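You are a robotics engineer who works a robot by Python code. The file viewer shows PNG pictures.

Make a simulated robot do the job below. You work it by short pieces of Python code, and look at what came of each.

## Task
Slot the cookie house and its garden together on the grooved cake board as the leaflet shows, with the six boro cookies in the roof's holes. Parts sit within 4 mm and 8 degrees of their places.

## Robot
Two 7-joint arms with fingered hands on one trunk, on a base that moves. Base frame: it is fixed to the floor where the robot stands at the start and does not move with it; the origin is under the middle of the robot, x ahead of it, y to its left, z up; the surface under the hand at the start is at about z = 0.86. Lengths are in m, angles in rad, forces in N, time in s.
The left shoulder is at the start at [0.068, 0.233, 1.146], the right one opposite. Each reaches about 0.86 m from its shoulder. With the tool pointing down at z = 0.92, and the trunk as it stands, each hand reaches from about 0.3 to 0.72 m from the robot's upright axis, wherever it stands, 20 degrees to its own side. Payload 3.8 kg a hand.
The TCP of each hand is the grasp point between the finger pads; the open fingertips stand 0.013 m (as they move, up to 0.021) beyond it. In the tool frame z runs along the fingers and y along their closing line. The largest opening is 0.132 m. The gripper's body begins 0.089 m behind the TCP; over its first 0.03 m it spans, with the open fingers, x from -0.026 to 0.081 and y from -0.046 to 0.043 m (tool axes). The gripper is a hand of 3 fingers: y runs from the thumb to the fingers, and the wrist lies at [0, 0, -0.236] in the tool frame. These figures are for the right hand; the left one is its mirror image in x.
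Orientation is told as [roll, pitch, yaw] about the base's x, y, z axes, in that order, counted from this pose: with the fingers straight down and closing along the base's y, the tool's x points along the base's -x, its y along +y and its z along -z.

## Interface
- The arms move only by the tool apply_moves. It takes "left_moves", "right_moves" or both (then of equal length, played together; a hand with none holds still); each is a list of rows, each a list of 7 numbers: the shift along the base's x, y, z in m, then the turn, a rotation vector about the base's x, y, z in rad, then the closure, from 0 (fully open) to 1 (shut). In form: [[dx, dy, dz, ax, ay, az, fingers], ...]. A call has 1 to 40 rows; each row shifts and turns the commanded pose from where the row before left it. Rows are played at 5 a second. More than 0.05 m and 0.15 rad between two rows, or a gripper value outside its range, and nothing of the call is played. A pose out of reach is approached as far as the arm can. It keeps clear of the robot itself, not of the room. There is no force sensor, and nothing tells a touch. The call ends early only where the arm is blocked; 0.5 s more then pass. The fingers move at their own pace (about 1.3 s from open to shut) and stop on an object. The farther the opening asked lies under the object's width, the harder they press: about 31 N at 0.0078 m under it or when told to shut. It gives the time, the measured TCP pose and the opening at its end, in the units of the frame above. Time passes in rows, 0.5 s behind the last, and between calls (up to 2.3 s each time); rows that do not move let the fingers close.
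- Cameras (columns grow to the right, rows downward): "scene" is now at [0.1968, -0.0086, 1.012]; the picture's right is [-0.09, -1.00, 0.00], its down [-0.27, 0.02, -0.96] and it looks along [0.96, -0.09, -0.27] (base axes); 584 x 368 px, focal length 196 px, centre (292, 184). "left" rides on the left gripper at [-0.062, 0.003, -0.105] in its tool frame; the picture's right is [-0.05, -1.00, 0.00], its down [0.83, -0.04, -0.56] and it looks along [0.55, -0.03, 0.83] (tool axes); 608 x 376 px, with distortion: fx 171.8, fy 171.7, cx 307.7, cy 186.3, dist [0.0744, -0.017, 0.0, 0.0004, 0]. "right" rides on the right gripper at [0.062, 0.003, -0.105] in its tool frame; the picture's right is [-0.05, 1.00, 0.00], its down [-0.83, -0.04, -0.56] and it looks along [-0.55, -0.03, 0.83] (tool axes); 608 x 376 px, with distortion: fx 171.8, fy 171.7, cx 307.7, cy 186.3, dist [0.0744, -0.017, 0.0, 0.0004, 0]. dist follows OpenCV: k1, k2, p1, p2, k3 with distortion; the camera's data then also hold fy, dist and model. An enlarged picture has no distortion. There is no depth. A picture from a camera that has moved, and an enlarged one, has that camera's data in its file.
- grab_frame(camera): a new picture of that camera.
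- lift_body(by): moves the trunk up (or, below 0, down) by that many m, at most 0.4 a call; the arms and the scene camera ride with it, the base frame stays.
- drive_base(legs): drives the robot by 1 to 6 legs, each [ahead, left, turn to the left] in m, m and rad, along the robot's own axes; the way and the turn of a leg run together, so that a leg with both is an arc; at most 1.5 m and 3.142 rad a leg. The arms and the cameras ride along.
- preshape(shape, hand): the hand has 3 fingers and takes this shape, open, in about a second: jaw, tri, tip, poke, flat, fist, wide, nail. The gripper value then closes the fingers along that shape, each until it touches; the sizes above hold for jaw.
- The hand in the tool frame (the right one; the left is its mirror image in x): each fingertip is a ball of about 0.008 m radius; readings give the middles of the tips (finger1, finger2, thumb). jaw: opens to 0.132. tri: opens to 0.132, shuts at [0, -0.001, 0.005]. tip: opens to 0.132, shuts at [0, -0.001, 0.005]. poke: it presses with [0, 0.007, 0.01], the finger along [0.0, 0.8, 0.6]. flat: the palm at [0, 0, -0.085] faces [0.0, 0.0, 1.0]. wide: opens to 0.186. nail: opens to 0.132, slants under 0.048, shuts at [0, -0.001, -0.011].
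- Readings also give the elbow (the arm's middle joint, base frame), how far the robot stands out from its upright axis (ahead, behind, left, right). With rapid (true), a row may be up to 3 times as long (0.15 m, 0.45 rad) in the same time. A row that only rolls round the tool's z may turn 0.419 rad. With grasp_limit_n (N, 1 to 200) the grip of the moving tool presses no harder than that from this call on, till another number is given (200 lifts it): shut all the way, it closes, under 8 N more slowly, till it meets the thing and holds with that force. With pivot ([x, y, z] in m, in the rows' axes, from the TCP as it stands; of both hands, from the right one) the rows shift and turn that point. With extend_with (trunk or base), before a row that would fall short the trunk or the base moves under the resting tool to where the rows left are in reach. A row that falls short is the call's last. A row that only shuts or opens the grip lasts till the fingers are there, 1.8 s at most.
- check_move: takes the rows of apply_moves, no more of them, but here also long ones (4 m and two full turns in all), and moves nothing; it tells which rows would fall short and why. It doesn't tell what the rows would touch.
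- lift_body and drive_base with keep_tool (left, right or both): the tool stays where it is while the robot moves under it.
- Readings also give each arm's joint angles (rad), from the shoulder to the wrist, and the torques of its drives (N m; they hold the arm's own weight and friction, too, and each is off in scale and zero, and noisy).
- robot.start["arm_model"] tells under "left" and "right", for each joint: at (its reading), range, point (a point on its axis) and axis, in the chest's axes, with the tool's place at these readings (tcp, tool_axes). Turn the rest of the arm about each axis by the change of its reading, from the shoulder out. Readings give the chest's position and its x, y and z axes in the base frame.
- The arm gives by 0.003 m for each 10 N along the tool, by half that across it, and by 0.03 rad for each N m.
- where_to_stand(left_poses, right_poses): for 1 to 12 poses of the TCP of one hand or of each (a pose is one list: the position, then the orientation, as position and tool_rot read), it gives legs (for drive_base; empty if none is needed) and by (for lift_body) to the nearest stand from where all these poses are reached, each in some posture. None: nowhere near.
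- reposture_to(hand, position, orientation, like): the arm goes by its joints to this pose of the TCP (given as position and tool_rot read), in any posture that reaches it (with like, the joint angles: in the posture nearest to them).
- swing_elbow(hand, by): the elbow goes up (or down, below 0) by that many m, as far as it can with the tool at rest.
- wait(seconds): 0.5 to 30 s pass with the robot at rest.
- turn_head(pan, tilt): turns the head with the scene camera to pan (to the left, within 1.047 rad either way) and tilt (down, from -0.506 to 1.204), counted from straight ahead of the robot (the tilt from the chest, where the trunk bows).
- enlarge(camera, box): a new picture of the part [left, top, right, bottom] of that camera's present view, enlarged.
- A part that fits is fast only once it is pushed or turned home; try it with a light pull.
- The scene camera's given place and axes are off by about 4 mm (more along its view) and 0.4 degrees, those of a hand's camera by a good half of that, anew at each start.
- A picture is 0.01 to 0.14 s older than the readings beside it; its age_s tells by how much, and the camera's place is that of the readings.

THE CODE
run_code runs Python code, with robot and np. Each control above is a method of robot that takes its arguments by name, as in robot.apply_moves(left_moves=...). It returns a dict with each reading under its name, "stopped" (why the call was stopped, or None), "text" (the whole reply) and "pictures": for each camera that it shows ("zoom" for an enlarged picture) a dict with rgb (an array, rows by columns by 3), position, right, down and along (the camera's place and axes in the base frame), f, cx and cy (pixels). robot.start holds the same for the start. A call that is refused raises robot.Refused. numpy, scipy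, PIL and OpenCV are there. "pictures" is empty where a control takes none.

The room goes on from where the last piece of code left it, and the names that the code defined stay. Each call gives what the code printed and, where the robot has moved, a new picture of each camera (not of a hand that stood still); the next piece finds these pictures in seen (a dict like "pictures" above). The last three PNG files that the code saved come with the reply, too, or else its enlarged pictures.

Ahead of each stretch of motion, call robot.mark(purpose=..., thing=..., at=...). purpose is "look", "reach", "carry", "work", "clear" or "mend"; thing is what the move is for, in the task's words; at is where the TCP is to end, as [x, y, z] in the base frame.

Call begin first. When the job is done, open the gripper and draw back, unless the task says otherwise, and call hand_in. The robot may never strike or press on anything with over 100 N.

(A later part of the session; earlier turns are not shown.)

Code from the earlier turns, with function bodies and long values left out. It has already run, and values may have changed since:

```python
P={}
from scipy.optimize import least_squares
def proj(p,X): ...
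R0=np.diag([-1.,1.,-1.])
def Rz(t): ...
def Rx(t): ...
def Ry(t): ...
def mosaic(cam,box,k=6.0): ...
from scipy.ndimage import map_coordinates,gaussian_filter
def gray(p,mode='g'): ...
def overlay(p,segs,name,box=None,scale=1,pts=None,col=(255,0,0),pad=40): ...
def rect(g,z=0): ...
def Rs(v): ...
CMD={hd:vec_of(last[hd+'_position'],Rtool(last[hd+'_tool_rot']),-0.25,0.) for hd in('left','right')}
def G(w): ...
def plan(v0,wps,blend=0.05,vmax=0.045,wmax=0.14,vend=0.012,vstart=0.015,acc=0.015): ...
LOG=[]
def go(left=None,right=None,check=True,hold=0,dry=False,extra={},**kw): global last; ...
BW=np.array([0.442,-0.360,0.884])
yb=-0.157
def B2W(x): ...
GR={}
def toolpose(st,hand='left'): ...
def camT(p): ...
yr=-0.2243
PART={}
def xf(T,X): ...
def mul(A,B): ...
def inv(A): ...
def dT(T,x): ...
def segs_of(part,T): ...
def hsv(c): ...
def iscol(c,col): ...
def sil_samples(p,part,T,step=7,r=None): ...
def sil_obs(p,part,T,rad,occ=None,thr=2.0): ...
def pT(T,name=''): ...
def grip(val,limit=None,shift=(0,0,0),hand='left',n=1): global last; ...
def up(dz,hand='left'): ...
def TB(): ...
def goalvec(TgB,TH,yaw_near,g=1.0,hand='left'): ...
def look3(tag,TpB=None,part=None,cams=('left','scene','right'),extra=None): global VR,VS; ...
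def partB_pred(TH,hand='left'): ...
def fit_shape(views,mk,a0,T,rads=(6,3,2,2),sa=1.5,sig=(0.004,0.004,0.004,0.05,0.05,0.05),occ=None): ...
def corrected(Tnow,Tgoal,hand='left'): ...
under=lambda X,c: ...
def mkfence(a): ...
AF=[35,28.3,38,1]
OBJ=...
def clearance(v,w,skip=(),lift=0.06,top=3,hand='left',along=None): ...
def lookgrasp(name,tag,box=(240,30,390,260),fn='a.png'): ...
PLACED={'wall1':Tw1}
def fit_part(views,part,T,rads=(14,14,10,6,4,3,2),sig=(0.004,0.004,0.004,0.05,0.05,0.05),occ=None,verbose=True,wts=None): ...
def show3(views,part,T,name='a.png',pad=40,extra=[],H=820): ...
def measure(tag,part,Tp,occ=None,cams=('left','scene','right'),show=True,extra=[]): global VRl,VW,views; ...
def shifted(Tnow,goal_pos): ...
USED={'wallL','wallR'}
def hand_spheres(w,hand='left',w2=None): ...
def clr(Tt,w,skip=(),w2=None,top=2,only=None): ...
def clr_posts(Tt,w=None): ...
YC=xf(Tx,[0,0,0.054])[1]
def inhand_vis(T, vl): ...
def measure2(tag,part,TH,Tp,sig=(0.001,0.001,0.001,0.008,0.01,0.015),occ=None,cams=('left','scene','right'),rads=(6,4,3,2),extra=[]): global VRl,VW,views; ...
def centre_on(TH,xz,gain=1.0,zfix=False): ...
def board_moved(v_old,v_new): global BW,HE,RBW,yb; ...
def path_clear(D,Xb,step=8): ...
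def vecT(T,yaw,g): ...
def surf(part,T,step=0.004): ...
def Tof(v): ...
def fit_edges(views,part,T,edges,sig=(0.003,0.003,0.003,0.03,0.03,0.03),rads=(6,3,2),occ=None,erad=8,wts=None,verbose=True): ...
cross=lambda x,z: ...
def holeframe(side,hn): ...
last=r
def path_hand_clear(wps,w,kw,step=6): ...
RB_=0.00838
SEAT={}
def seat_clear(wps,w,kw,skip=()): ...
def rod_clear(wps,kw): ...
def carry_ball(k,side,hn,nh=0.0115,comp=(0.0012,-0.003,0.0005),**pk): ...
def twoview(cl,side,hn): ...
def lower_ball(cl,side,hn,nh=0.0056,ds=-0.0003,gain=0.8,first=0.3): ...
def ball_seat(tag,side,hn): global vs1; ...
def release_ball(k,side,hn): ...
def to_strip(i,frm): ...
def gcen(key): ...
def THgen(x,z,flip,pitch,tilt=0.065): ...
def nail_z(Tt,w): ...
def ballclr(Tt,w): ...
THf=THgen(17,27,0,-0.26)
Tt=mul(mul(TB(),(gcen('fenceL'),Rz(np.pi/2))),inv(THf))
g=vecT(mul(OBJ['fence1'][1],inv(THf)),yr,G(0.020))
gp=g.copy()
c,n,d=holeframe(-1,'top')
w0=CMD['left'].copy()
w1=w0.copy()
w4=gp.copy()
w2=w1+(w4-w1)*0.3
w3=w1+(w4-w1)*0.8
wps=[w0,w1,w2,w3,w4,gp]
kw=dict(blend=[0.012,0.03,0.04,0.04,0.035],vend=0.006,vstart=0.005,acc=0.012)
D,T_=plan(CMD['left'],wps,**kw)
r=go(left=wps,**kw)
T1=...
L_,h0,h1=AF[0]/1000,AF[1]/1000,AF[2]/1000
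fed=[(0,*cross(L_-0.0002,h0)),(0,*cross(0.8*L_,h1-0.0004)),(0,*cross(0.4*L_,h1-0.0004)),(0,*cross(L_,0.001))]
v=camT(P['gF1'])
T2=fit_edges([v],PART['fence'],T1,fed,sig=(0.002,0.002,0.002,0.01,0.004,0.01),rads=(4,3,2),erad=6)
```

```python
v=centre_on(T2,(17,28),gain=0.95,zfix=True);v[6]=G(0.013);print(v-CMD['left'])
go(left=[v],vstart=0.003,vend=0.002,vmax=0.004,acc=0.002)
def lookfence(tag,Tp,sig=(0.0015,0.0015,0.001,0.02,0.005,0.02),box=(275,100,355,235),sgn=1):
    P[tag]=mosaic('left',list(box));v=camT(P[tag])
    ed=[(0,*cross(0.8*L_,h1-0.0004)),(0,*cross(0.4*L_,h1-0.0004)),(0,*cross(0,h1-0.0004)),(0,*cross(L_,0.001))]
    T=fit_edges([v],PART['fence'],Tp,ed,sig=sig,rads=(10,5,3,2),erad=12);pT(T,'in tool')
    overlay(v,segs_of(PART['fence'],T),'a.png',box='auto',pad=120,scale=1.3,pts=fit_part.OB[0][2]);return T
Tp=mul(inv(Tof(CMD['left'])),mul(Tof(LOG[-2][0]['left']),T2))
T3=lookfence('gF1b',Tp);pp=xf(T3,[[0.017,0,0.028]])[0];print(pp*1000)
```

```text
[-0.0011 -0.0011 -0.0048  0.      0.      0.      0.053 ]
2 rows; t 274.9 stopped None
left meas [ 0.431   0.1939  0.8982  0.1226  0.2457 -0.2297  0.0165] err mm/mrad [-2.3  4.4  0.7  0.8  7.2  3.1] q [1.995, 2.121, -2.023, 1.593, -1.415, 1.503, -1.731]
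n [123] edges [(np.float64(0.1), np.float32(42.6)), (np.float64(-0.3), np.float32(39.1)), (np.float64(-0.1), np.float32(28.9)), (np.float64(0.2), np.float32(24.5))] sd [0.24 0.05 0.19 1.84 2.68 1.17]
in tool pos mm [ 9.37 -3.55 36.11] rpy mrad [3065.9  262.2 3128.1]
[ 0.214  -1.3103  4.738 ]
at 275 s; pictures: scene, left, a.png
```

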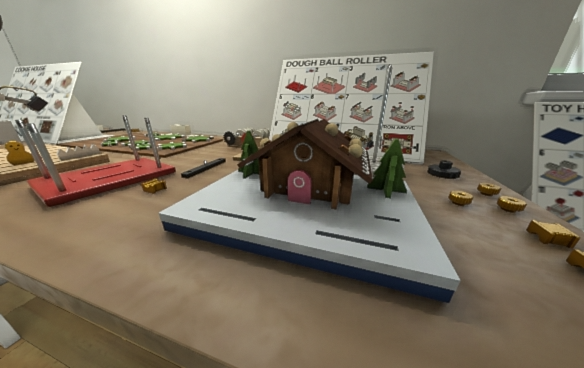

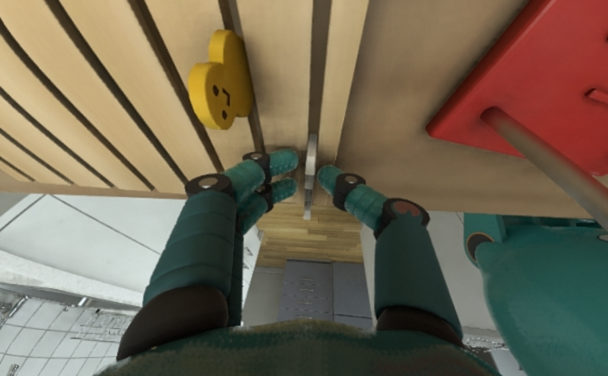

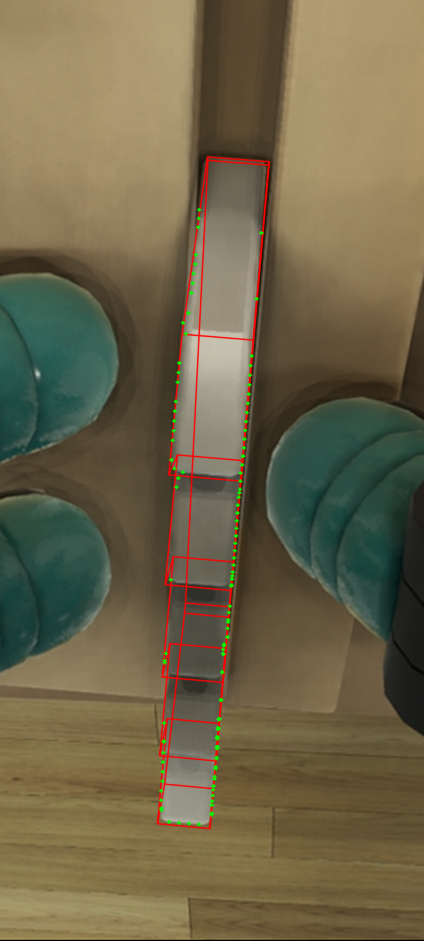

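```python
sh=Rs(CMD['left'])@np.array([0,-0.0009,0.0006])
grip(1.0,12,shift=sh)
robot.mark(purpose='carry',thing='fence (left)',at=Tt[0].tolist())
go(left=[up(0.02)],vstart=0.005,vend=0.01,acc=0.006)
TH=lookfence('hF1',(T3[0]-np.array([0,-0.001,0.0008]),T3[1]),sig=(0.0015,0.0015,0.0015,0.04,0.03,0.03));print(xf(TH,[[0.017,0,0.027]])*1000)
```

```text
t 275.8 stopped None
left meas [ 0.4306  0.1926  0.8978  0.1241  0.2455 -0.228   0.0015] err mm/mrad [-2.3  3.9  0.9  2.3  7.   4.8] q [1.993, 2.122, -2.019, 1.599, -1.417, 1.503, -1.726]
[[-0.0117, 0.0089, 0.0065], [0.0125, 0.0086, 0.0056], [0.001, -0.0107, 0.0043]]
3 rows; t 276.9 stopped None
left meas [ 0.4322  0.1918  0.9178  0.1226  0.2457 -0.2297  0.0029] err mm/mrad [-0.7  3.1  0.9  0.8  7.2  3.1] q [2.091, 2.143, -2.037, 1.595, -1.447, 1.585, -1.73]
n [137] edges [(np.float64(0.0), np.float32(51.0)), (np.float64(-0.3), np.float32(44.5)), (np.float64(-0.1), np.float32(32.6)), (np.float64(0.2), np.float32(39.5))] sd [0.26 0.08 0.2  3.12 2.92 1.56]
in tool pos mm [ 8.73 -0.92 35.34] rpy mrad [ 3082.9   281.9 -3136.6]
[[-0.1056  0.6158  4.7209]]
at 277 s; pictures: scene, left, a.png
```

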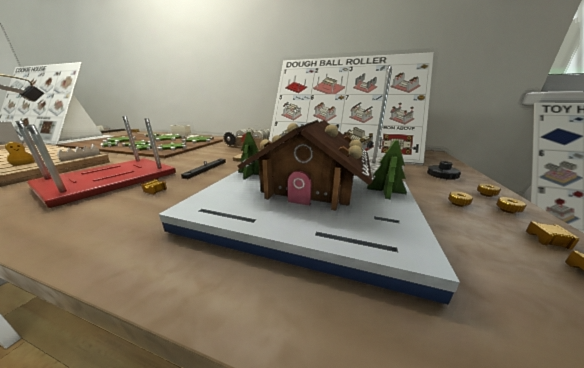

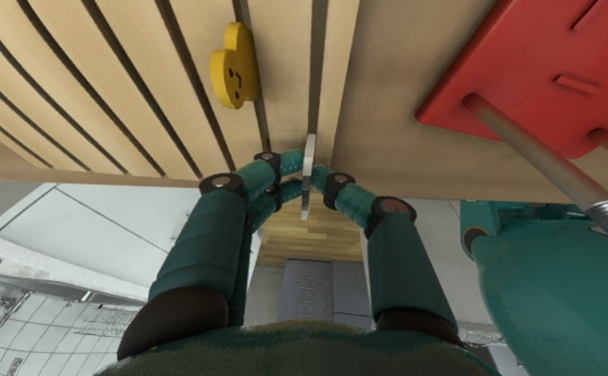

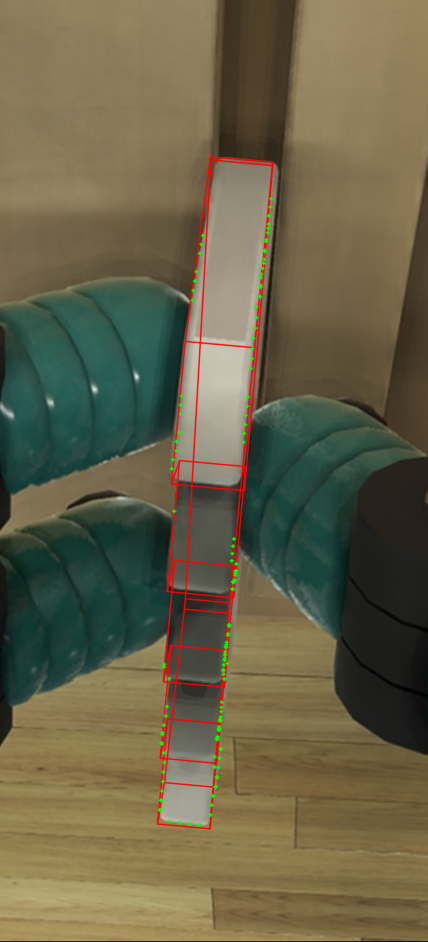

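```python
OBJ.pop('fence1')
TH=(TH[0]+np.array([0,-0.0005,0]),TH[1])
Tg=(gcen('fenceL')+[0,0,0.015],Rz(np.pi/2))
g=goalvec(Tg,TH,yb+np.pi/2);g[:3]+=[0.001,-0.003,0.0005]
a=CMD['left'].copy();w1=a.copy();w1[2]=1.015;w4=g.copy();w4[2]=0.985;w4[:2]+=(RBW@np.array([-0.004,0.008,0]))[:2]
w2=w1+(w4-w1)*0.25;w2[2]=1.035;w3=w1+(w4-w1)*0.65;w3[2]=1.025
wps=[w1,w2,w3,w4,g];kw=dict(blend=0.035,vend=0.006,vstart=0.012,acc=0.013)
D,T_=plan(CMD['left'],wps,**kw);Xb=surf(PART['fence'],TH)
print(path_clear(D,Xb,4),min(clr_posts(Tof(d_)) for d_ in D[::8]),seat_clear(wps,0.003,kw),path_hand_clear(wps,0.003,kw,step=4))
r=go(left=wps,**kw)
if r:
    Tp=partB_pred(TH);pT(Tp,'pred')
    VW=look3('f1',Tp,PART['fence']);views=list(VW.values());fit_part.OB=[];show3(views,PART['fence'],Tp,extra=[rect(GR['fenceL'])],H=700)
```

```text
[(26.3, 'post'), (39.2, 'roof1'), (42.6, 'man'), (45.8, 'wall1'), (49.9, 'door'), (57.9, 'roof2')] 24.1 40.4 (14.9, 'roof1', 54)
19 rows; t 281.0 stopped None
left meas [ 0.3773 -0.2639  0.9223 -0.2788  0.1033  1.4199  0.0028] err mm/mrad [-2.3  2.5  0.9 -9.5  1.9 -4.2] q [1.85, 1.649, -1.511, 2.452, -1.314, 1.059, 1.244]
pred pos mm [-79.27  66.98   6.62] rpy mrad [  -0.8    9.9 1567. ]
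board fit: med 0.073 inl 280 / 297
left cam shift mm [ 1.32  0.26 -0.43]
board fit: med 0.046 inl 561 / 564
scene cam shift mm [-0.23 -1.05 -0.21]
board fit: med 0.053 inl 191 / 194
right cam shift mm [-0.7  -1.18  0.56]
at 281 s; pictures: scene, left, a.png
```

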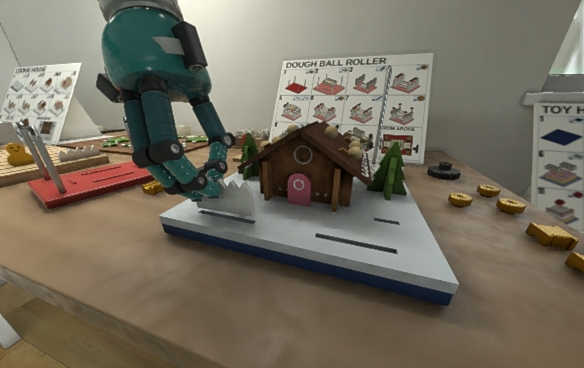

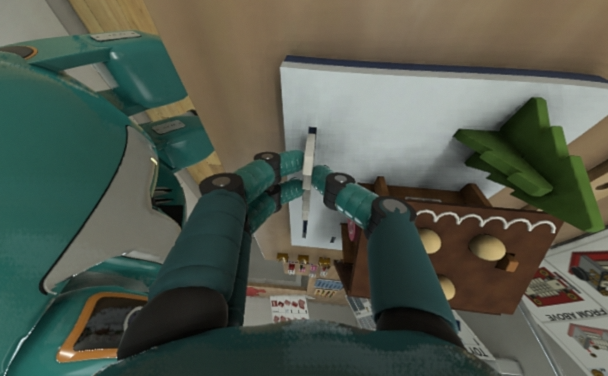

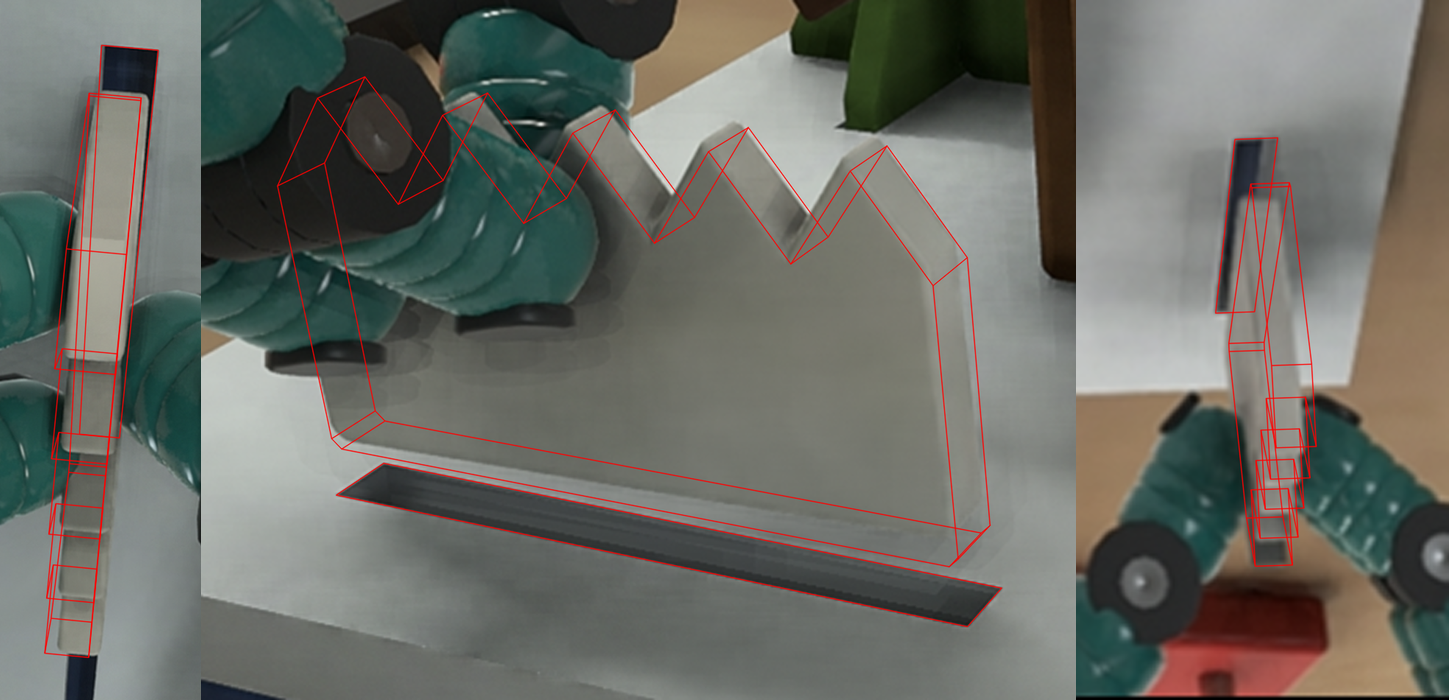

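```python
def enh(v,box,name,scale=3,lo=None,hi=None,segs=()):
    im=np.asarray(v['rgb'])[box[1]:box[3],box[0]:box[2]].astype(float);lo=np.percentile(im,8) if lo is None else lo;hi=np.percentile(im,99.5) if hi is None else hi
    w=dict(v);w['rgb']=np.clip((np.asarray(v['rgb']).astype(float)-lo)/(hi-lo)*255,0,255).astype(np.uint8)
    overlay(w,list(segs),name,box=box,scale=scale);print(name,box,scale)
def bbox(v,X,pad):
    U=proj(v,X);return [int(max(0,U[:,0].min()-pad)),int(max(0,U[:,1].min()-pad)),int(U[:,0].max()+pad),int(U[:,1].max()+pad)]
Xf=np.vstack(segs_of(PART['fence'],Tp)+[rect(GR['fenceL'])])
bs=bbox(VW['scene'],Xf,20);enh(VW['scene'],bs,'a.png',3,70,190)
br=bbox(VW['right'],Xf,20);enh(VW['right'],br,'b.png',5,90,220)
bl=bbox(VW['left'],Xf,30);enh(VW['left'],bl,'c.png',1.6,60,190)
```

```text
a.png [213, 78, 638, 410] 3
b.png [434, 197, 504, 363] 5
c.png [135, 373, 300, 994] 1.6
at 281 s; pictures: a.png, b.png, c.png
```

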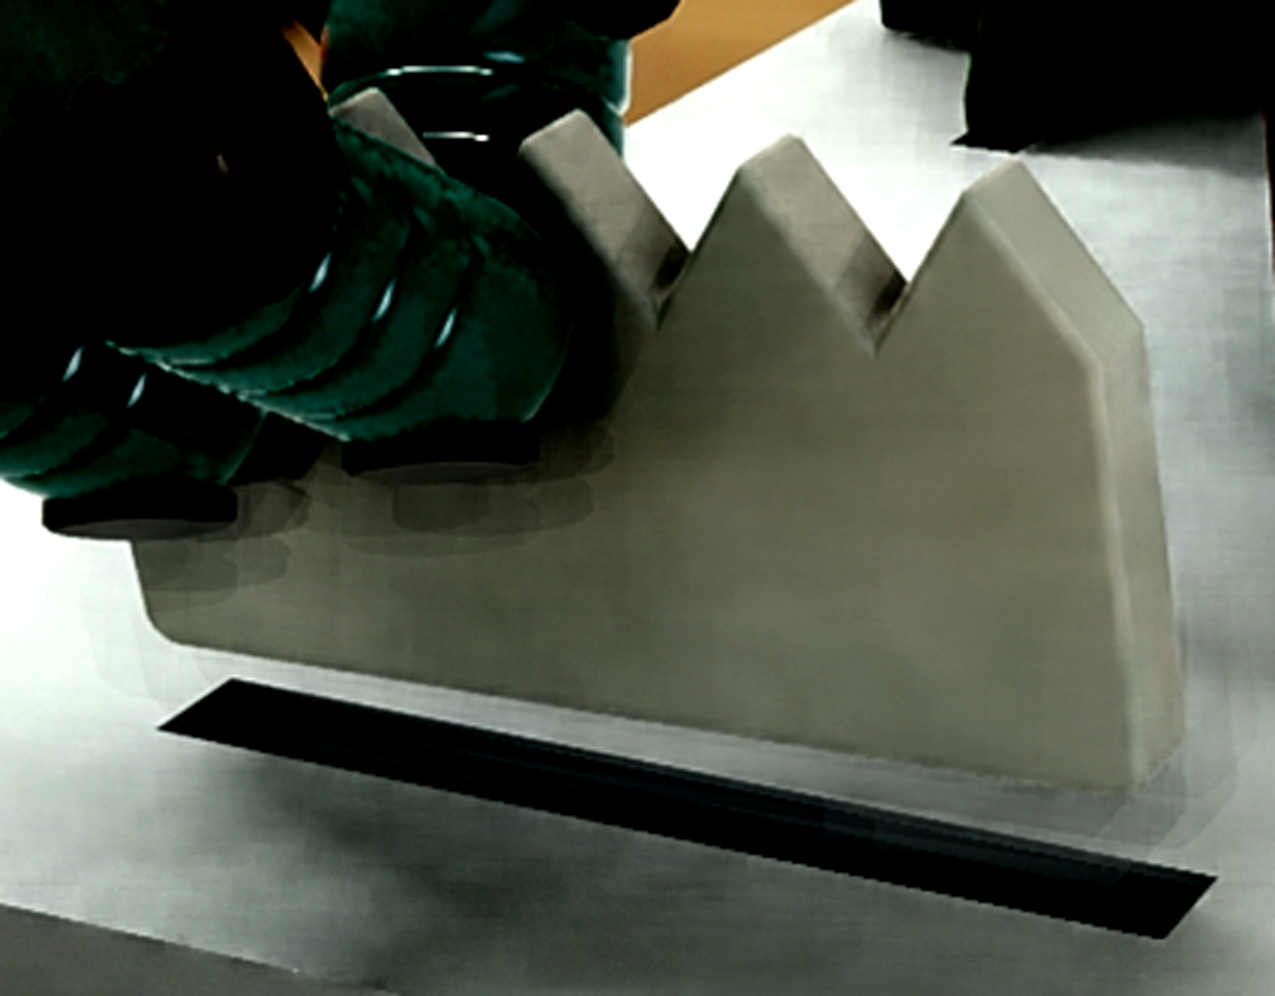

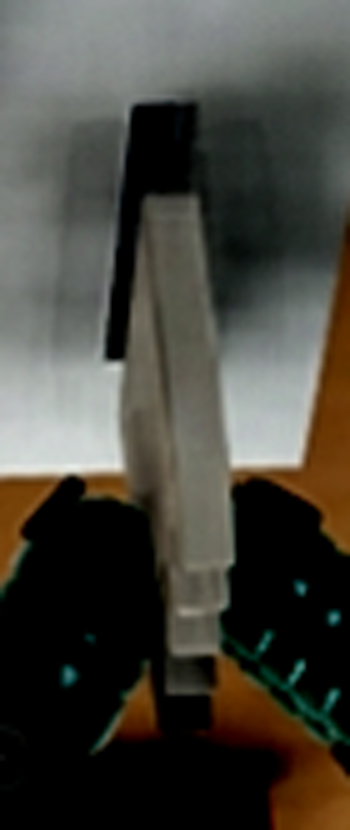

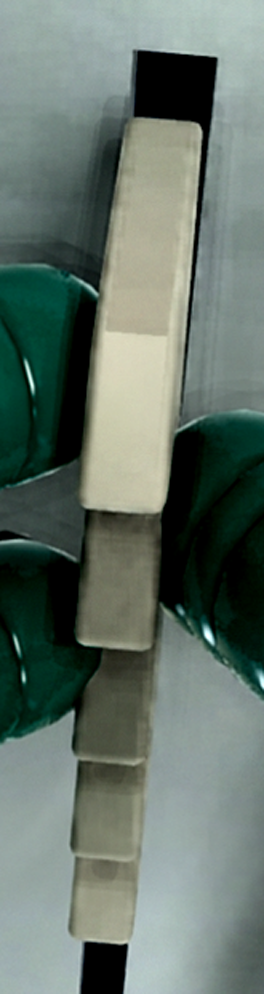

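```python
def px(box,sc,u): return (np.array(u,float)+0.5)/sc-0.5+np.array(box[:2])
def pts_model(a):
    L,h0_,h1_=a;hp=h1_-0.45
    S_=[((-L,3,0),(1135,795)),((-L,3,h0_),(1092,362)),((-L,-3,h0_),(1145,328)),((-.8*L,3,hp),(963,190)),((-.8*L,-3,hp),(1015,158)),((-.6*L,3,h0_),(877,357)),((-.4*L,3,hp),(743,165)),((-.4*L,-3,hp),(795,133)),((-.2*L,3,h0_),(657,330)),((0,3,hp),(522,143)),((0,-3,hp),(580,108)),((.4*L,-3,hp),(378,87)),((L,3,0),(162,641))]
    Lf=[((L,3,1),(125,118)),((L,-3,1),(203,122)),((L,3,h0_),(99,331)),((L,-3,h0_),(181,335))]
    for x,u1,u2 in((.8,(80,510),(164,515)),(.4,(76,646),(153,650)),(0,(73,759),(145,764)),(-.4,(70,855),(136,860)),(-.8,(69,939),(128,943))): Lf+=[((x*L,3,hp),u1),((x*L,-3,hp),u2)]
    Rt=[((-L,-3,1),(144,195)),((-L,3,1),(197,194))]
    for x,u1,u2 in((-.8,(185,570),(234,567)),(-.4,(177,613),(226,610)),(0,(170,656),(220,654)),(.4,(165,694),(215,692)),(.8,(163,730),(210,728))): Rt+=[((x*L,-3,hp),u1),((x*L,3,hp),u2)]
    return [(VW['scene'],bs,3,S_),(VW['left'],bl,1.6,Lf),(VW['right'],br,5,Rt)]
def f(x):
    T_=dT(Tp,x[:6]);return np.concatenate([(proj(v_,xf(T_,np.array([p_ for p_,u in L_s])/1000))-np.array([px(b_,s_,u) for p_,u in L_s])).ravel() for v_,b_,s_,L_s in pts_model(x[6:]*1000)])
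r_=least_squares(f,np.r_[np.zeros(6),np.array(AF[:3])/1000],loss='soft_l1',x_scale=1e-3);T=dT(Tp,r_.x[:6]);pT(T,'fence');print(r_.x[6:]*1000,np.abs(r_.fun).round(1))
AF=[*(r_.x[6:]*1000).round(2),1];PART['fence']=mkfence(AF);L_,h0,h1=[a_/1000 for a_ in AF[:3]]
fit_part.OB=[];show3(views,PART['fence'],T,extra=[rect(GR['fenceL'])],H=700)
```

```text
fence pos mm [-77.89  67.83   7.5 ] rpy mrad [  -7.5   27.8 1581.8]
[34.5389 26.9056 37.5778] [2.6 2.6 0.6 4.8 0.6 1.2 1.3 0.2 0.4 2.9 2.  2.8 2.1 0.  1.2 2.2 0.  2.7 0.4 0.4 3.2 1.1 3.5 1.1 2.  0.3 0.4 0.5 0.2 2.  3.6 1.4 0.6 0.8 2.7 1.2 1.1 0.6 2.1
 1.8 1.1 0.3 1.9 1.5 0.4 0.3 1.4 1.  1.1 0.  2.  1.3 1.9 0.1 0.5 0.2 0.3 0.2 1.2 0.1 0.8 0.2 0.8 0.1 1.  0.2 0.6 0.3 0.8 0.4 0.7 0.  0.4 0.1 1.4 0.4 0.2 0.3]
at 281 s; pictures: a.png
```

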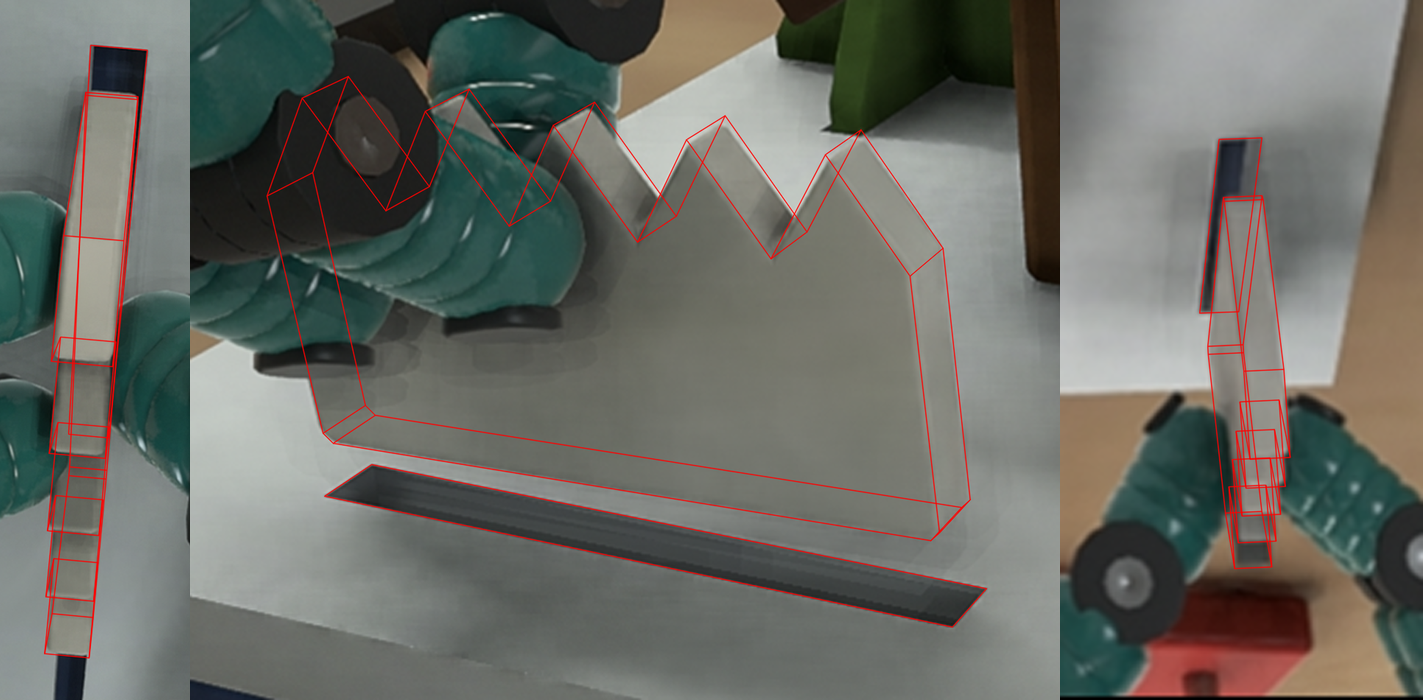

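```python
_sil_obs0=sil_obs
def sil_obs(p,part,T,rad,occ=None,thr=2.0):
    if part['col']!='white': return _sil_obs0(p,part,T,rad,occ,thr)
    Gc=gray(p,'c');ss=np.arange(-rad-4,rad+4.01,0.25);X_=[];N=[];Q=[];Rp=[]
    for X,nr,rp in sil_samples(p,part,T):
        c=proj(p,xf(T,[X]))[0]+nr*rp;d=np.array([nr[1],-nr[0]])
        if occ is not None and occ(xf(T,X),c): continue
        pts=c[None,None]+ss[:,None,None]*nr+np.linspace(-3,3,5)[None,:,None]*d
        v=np.stack([map_coordinates(Gc[...,k],[pts[...,1],pts[...,0]],order=1,mode='nearest').mean(1) for k in range(3)],1)
        g=gaussian_filter(np.linalg.norm(np.gradient(v,0.25,axis=0),axis=1)/1.7,1.5)
        ins=(hsv(v)[:,1]<60)&(v.max(1)>60);teal=iscol(v,'teal')|(v.max(1)<12)
        idx=np.arange(16,len(ss)-16);ok=ins[idx-8]&ins[idx-14]&~teal[idx+8]&~teal[idx+15]&(g[idx]>=g[idx-1])&(g[idx]>=g[idx+1])&(g[idx]>1.6)
        if not ok.any(): continue
        i=idx[ok][np.argmax(g[idx[ok]]*(1-0.3*np.abs(ss[idx[ok]])/rad))]
        w=np.clip(g[i-4:i+5]-0.6*g[i],0,None);s_=(w*ss[i-4:i+5]).sum()/w.sum()
        X_.append(X);N.append(nr);Q.append(c+s_*nr);Rp.append(rp)
    return np.array(X_).reshape(-1,3),np.array(N).reshape(-1,2),np.array(Q).reshape(-1,2),np.array(Rp)
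a1,T=fit_shape(views,mkfence,AF,T,rads=(5,4,3,2),sa=0.7);pT(T,'fence')
AF=list(a1.round(2));PART['fence']=mkfence(AF);L_,h0,h1=[a_/1000 for a_ in AF[:3]]
show3(views,PART['fence'],T,extra=[rect(GR['fenceL'])],H=800)
```

```text
shape n [138, 110, 24] med 0.23 
 a [35.   27.53 37.67  1.47] 
 sd [0.07 0.21 0.13 0.2 ]
fence pos mm [-77.86  68.2    7.2 ] rpy mrad [  -7.4   26.1 1582.6]
at 281 s; pictures: a.png
```

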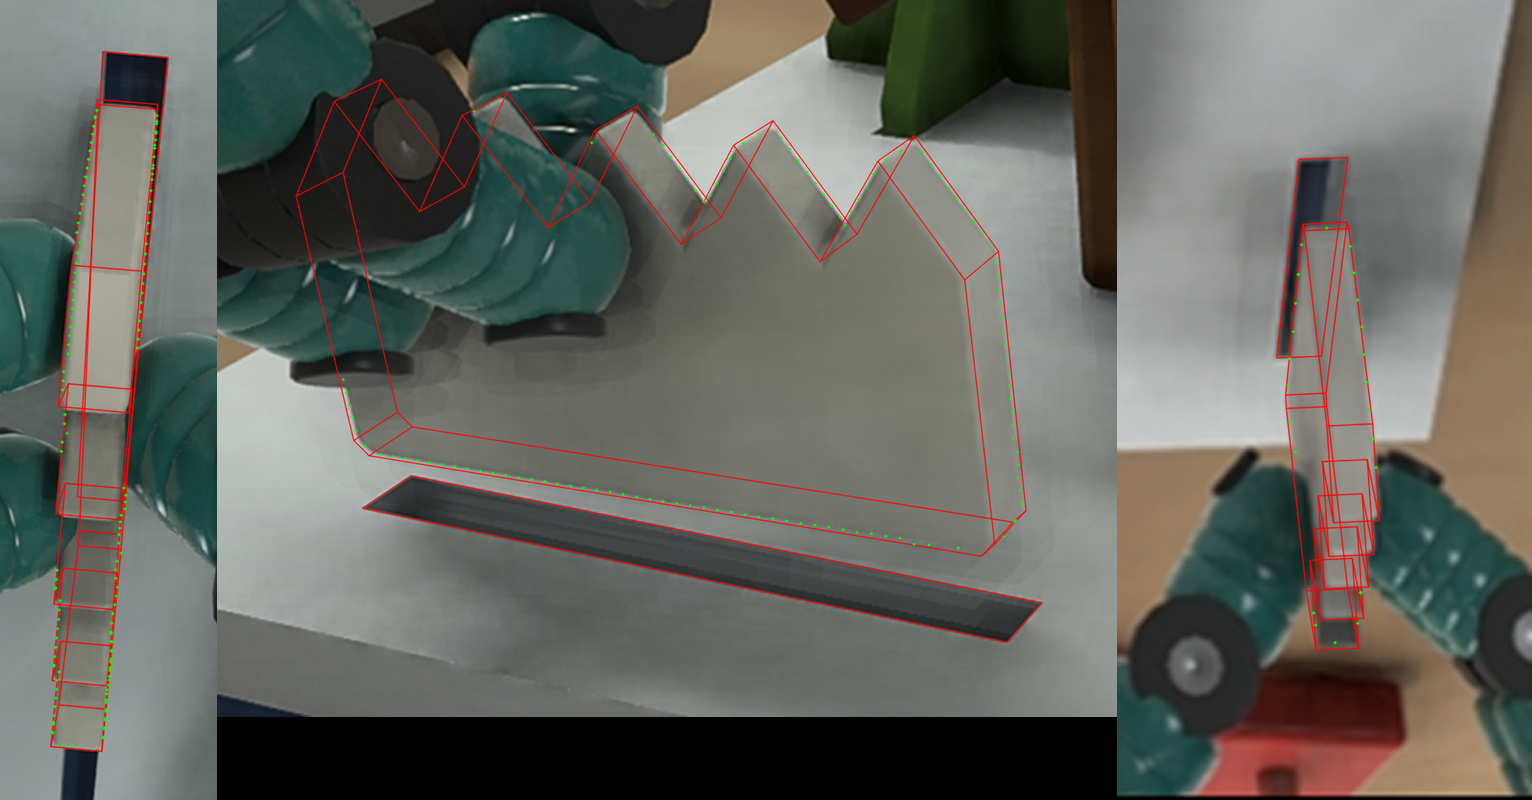

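```python
TH=inhand_vis(T,VW['left'])
Tg=(gcen('fenceL')+[0,0,0.0115],Rz(np.pi/2))
w1=corrected(T,Tg);print(w1-CMD['left'])
go(left=[w1],vstart=0.002,vmax=0.004,vend=0.002,acc=0.002)
T=measure2('f2',PART['fence'],TH,Tg,rads=(8,5,3,2),sig=(0.002,0.002,0.002,0.02,0.02,0.02),extra=[rect(GR['fenceL'])])
```

```text
[ 0.0001 -0.001  -0.0053  0.0281  0.006  -0.0101  0.    ]
2 rows; t 281.7 stopped None
left meas [ 0.3776 -0.2648  0.9153 -0.2489  0.1115  1.4143  0.0028] err mm/mrad [-2.1  2.6 -0.7 -7.6  4.   0.4] q [1.85, 1.614, -1.517, 2.442, -1.332, 1.082, 1.269]
board fit: med 0.064 inl 290 / 301
left cam shift mm [ 0.6  -0.16  1.14]
board fit: med 0.041 inl 460 / 465
scene cam shift mm [-0.23 -1.12 -0.13]
board fit: med 0.056 inl 186 / 187
right cam shift mm [-0.55 -0.88  0.56]
by hand pos mm [-78.57  67.97   1.14] rpy mrad [   2.6   -3.2 1574.2]
part fit n [109, 108, 22] med [np.float64(0.65), np.float64(0.14), np.float64(0.12)] sd [0.1  0.1  0.07 3.88 2.55 2.33]
ALL pos mm [-78.6   67.87   1.33] rpy mrad [   4.6   -3.4 1573.4]
at 282 s; pictures: scene, left, a.png
```

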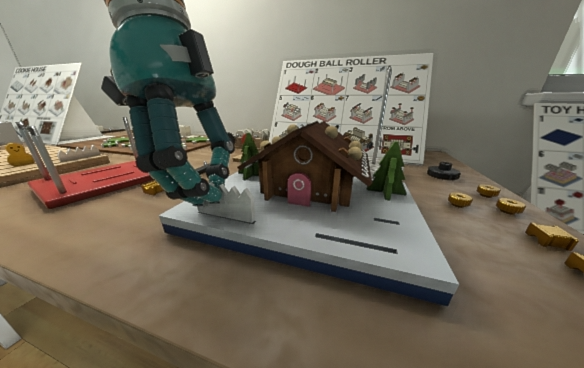

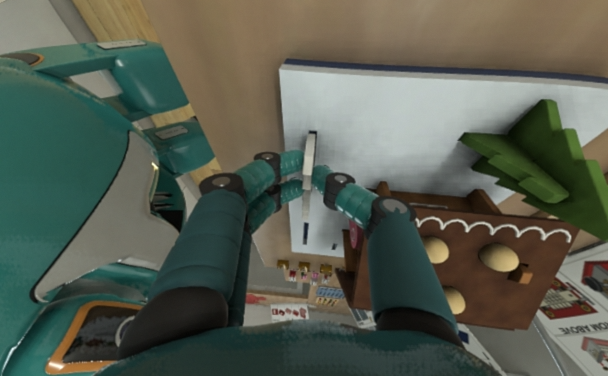

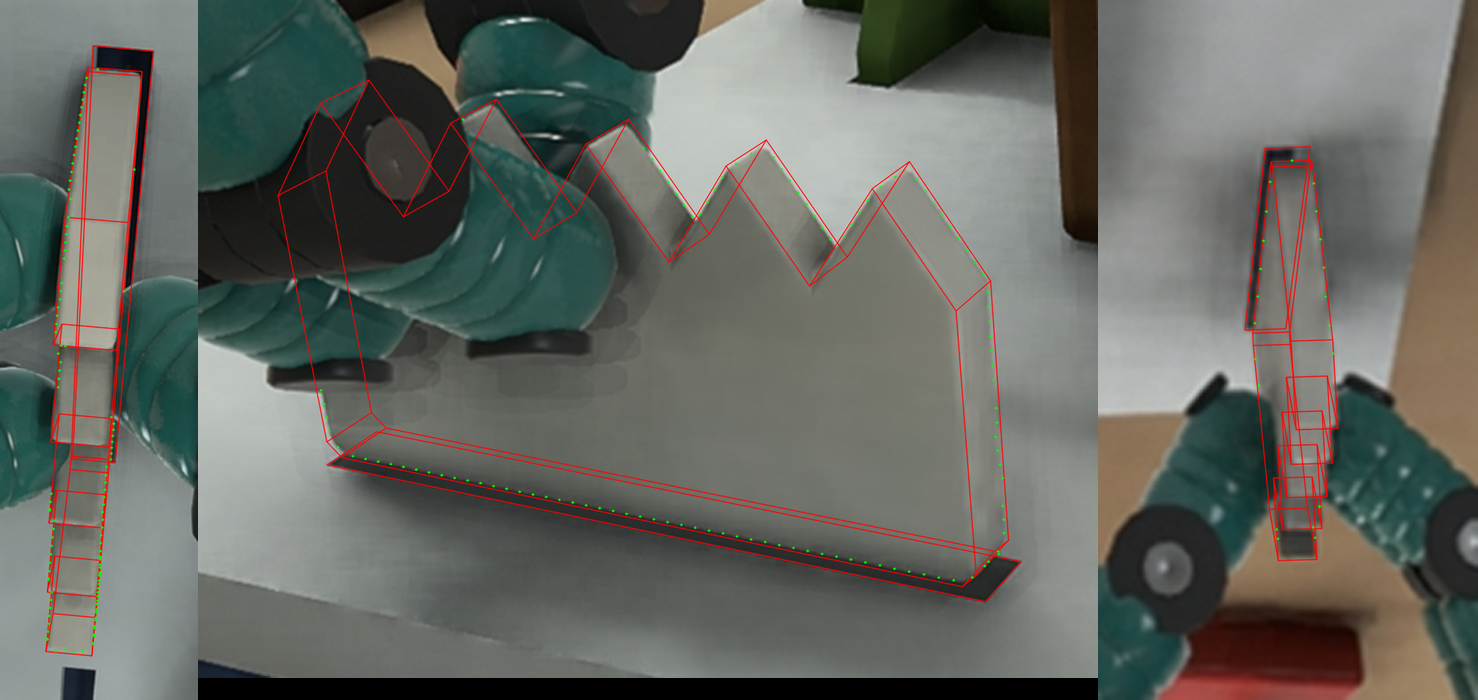

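```python
gc=gcen('fenceL')
w1=shifted(T,[gc[0]-0.0001,gc[1],0.0009]);w2=shifted(T,[gc[0]-0.0001,gc[1],-0.003])
go(left=[w1,w2],blend=0.0003,vstart=0.001,vmax=0.0022,vend=0.0015,acc=0.0008)
T=measure2('f3',PART['fence'],TH,(gc+[0,0,0.007],Rz(np.pi/2)),rads=(8,5,3,2),sig=(0.002,0.002,0.002,0.02,0.02,0.02),occ=under,extra=[rect(GR['fenceL'])])
```

```text
3 rows; t 282.7 stopped None
left meas [ 0.3785 -0.265   0.9125 -0.2503  0.1089  1.4137  0.0028] err mm/mrad [-1.7  2.4  0.8 -9.   1.4 -0.3] q [1.838, 1.614, -1.522, 2.442, -1.346, 1.073, 1.267]
board fit: med 0.08 inl 281 / 299
left cam shift mm [ 0.03  0.94 -0.62]
board fit: med 0.046 inl 442 / 456
scene cam shift mm [-0.25 -1.1  -0.13]
board fit: med 0.06 inl 176 / 185
right cam shift mm [-0.6  -1.3   0.39]
by hand pos mm [-78.14  68.96  -3.38] rpy mrad [   0.2   -2.1 1574.5]
part fit n [113, 54, 14] med [np.float64(0.45), np.float64(0.21), np.float64(0.37)] sd [0.21 0.2  0.16 7.11 6.16 2.46]
ALL pos mm [-78.24  68.78  -3.02] rpy mrad [   5.     1.2 1573.9]
at 283 s; pictures: scene, left, a.png
```

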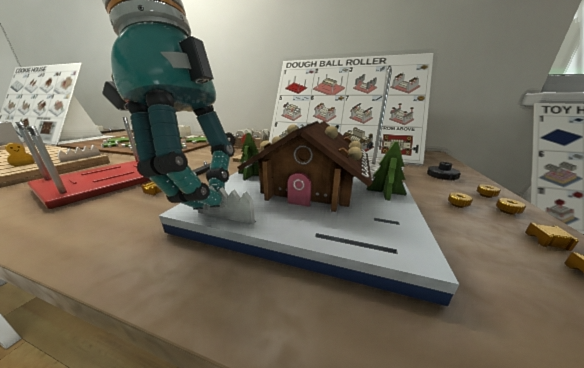

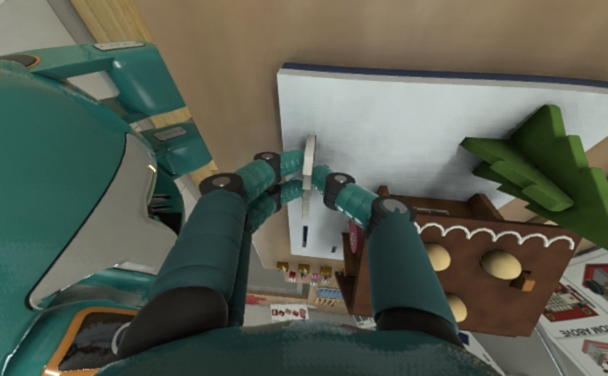

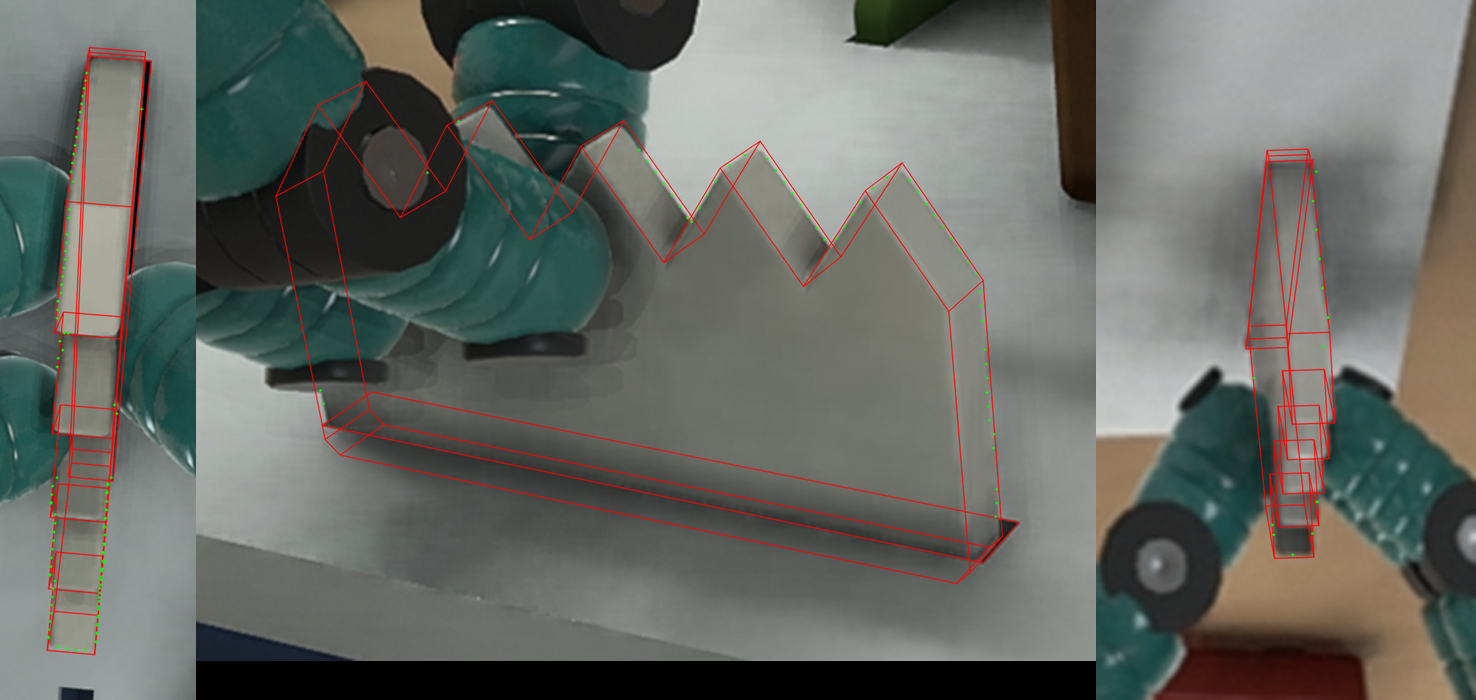

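```python
w1=shifted(T,[gc[0]-0.0001,gc[1]+0.0002,-0.0042]);w2=shifted(T,[gc[0]-0.0001,gc[1]+0.0002,-0.0088])
go(left=[w1,w2],blend=0.0005,vstart=0.0012,vmax=0.0025,vend=0.0012,acc=0.0008)
T=measure2('f4',PART['fence'],TH,(gc+[0,0,0.001],Rz(np.pi/2)),rads=(8,5,3,2),sig=(0.002,0.002,0.002,0.02,0.02,0.02),occ=under,extra=[rect(GR['fenceL'])])
print(clr(toolpose(last),0.013,top=2))
if T[0][2]<-0.0075:
    robot.mark(purpose='clear',thing='fence (left)',at=CMD['left'][:3].tolist())
    grip(G(0.013),n=1)
    T=measure('f5',PART['fence'],(gc,Rz(np.pi/2)),occ=under,extra=[rect(GR['fenceL'])])
```

```text
4 rows; t 283.6 stopped None
left meas [ 0.3781 -0.2646  0.9055 -0.2483  0.1086  1.4138  0.0028] err mm/mrad [-2.2  3.4 -0.4 -7.   1.1 -0.2] q [1.826, 1.602, -1.527, 2.44, -1.365, 1.063, 1.274]
board fit: med 0.074 inl 271 / 286
left cam shift mm [ 0.75 -0.56  0.58]
board fit: med 0.043 inl 433 / 454
scene cam shift mm [-0.2  -1.14 -0.23]
board fit: med 0.057 inl 177 / 180
right cam shift mm [-0.65 -1.18  0.49]
by hand pos mm [-77.9   67.64  -9.02] rpy mrad [   0.5   -2.3 1574.5]
part fit n [144, 49, 13] med [np.float64(0.63), np.float64(0.19), np.float64(0.32)] sd [0.17 0.22 0.14 7.38 5.15 2.07]
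ALL pos mm [-78.06  67.55  -8.67] rpy mrad [   9.1   -2.  1571.4]
[(6.3, 'roof1', 56), (30.6, 'gable2', 59)]
t 284.8 stopped None
left meas [ 0.3782 -0.2646  0.9056 -0.2483  0.1086  1.4138  0.0126] err mm/mrad [-2.1  3.4 -0.3 -7.   1.1 -0.2] q [1.826, 1.602, -1.527, 2.44, -1.365, 1.063, 1.274]
[[-0.0118, 0.0135, 0.0055], [0.0117, 0.0146, 0.0053], [0.0002, -0.0152, 0.0044]]
board fit: med 0.068 inl 293 / 317
left cam shift mm [ 0.82 -0.62  0.65]
board fit: med 0.039 inl 443 / 450
scene cam shift mm [-0.19 -1.08 -0.24]
board fit: med 0.059 inl 176 / 179
right cam shift mm [-0.55 -1.24  0.43]
part fit n [50, 49] med [np.float64(0.46), np.float64(0.44)] sd [ 0.36  0.72  0.29 24.8  10.31  6.96]
others pos mm [-75.39  70.61 -11.81] rpy mrad [ -16.3  -12.1 1658.9]
part fit n [28, 46, 46] med [np.float64(0.45), np.float64(0.37), np.float64(0.5)] sd [ 0.27  0.4   0.21 12.29  7.37  4.4 ]
ALL pos mm [-75.25  70.59 -11.91] rpy mrad [ -16.    -9.9 1654.3]
at 285 s; pictures: scene, left, a.png
```

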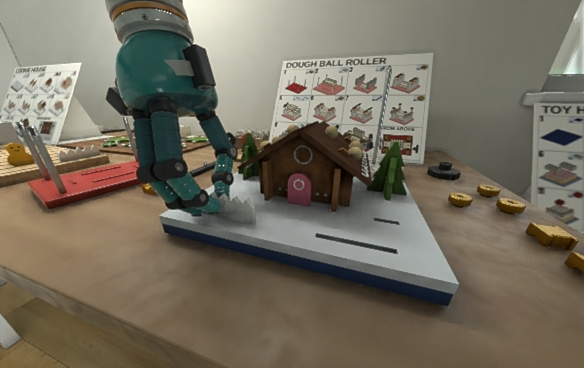

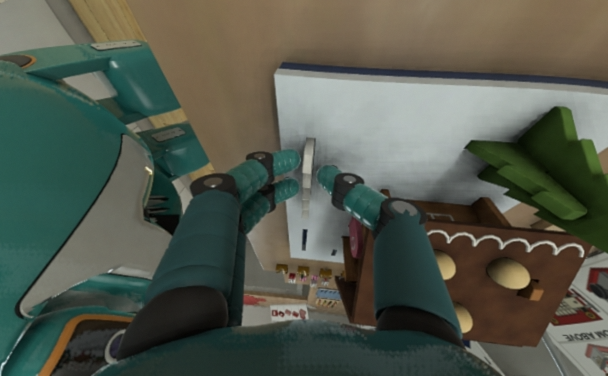

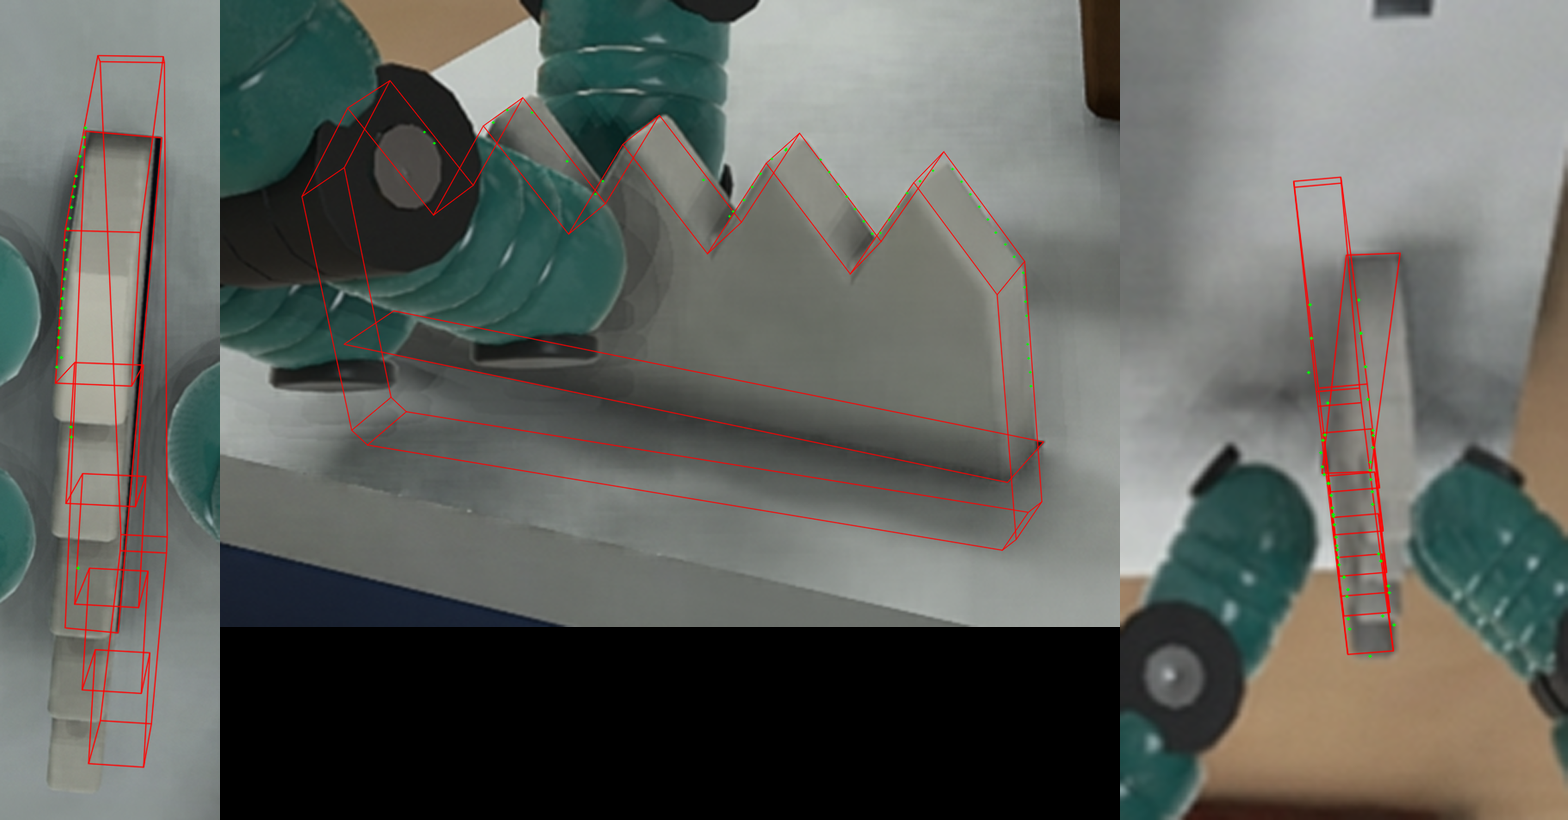

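```python
import inspect
Tg=(gcen('fenceL'),Rz(np.pi/2))
T=fit_part(views,PART['fence'],Tg,rads=(4,3,2),occ=under,sig=np.array((0.001,0.001,0.001,0.01,0.01,0.015))*0.5);pT(T,'fence1');pT(Tg,'goal')
show3(views,PART['fence'],T,H=700)
print(OBJ.keys(),PLACED.keys(),USED)
for k in ('fence2','man'): pT(OBJ[k][1],k)
```

```text
part fit n [85, 45, 18] med [np.float64(0.31), np.float64(0.18), np.float64(0.13)] sd [0.18 0.23 0.12 7.95 4.97 2.03]
fence1 pos mm [-78.24  67.54  -9.78] rpy mrad [   4.3   -2.5 1576.7]
goal pos mm [-78.  68. -10.] rpy mrad [   0.     0.  1570.8]
dict_keys(['man', 'fence2', 'wall1', 'wall2', 'gable1', 'gable2', 'door', 'treeA1', 'treeA2', 'treeB2', 'treeB1', 'roof2', 'roof1']) dict_keys(['wall1', 'wall2', 'gable1', 'gable2', 'door', 'treeA1', 'treeA2', 'treeB2', 'treeB1', 'roof2', 'roof1']) {'treeL', 'door', 'treeR', 'wallL', 'wallR'}
fence2 pos mm [558.75 164.1  867.  ] rpy mrad [   0.     0.  -224.3]
man pos mm [496.25 218.36 867.  ] rpy mrad [   0.     0.  -224.3]
at 285 s; pictures: a.png
```

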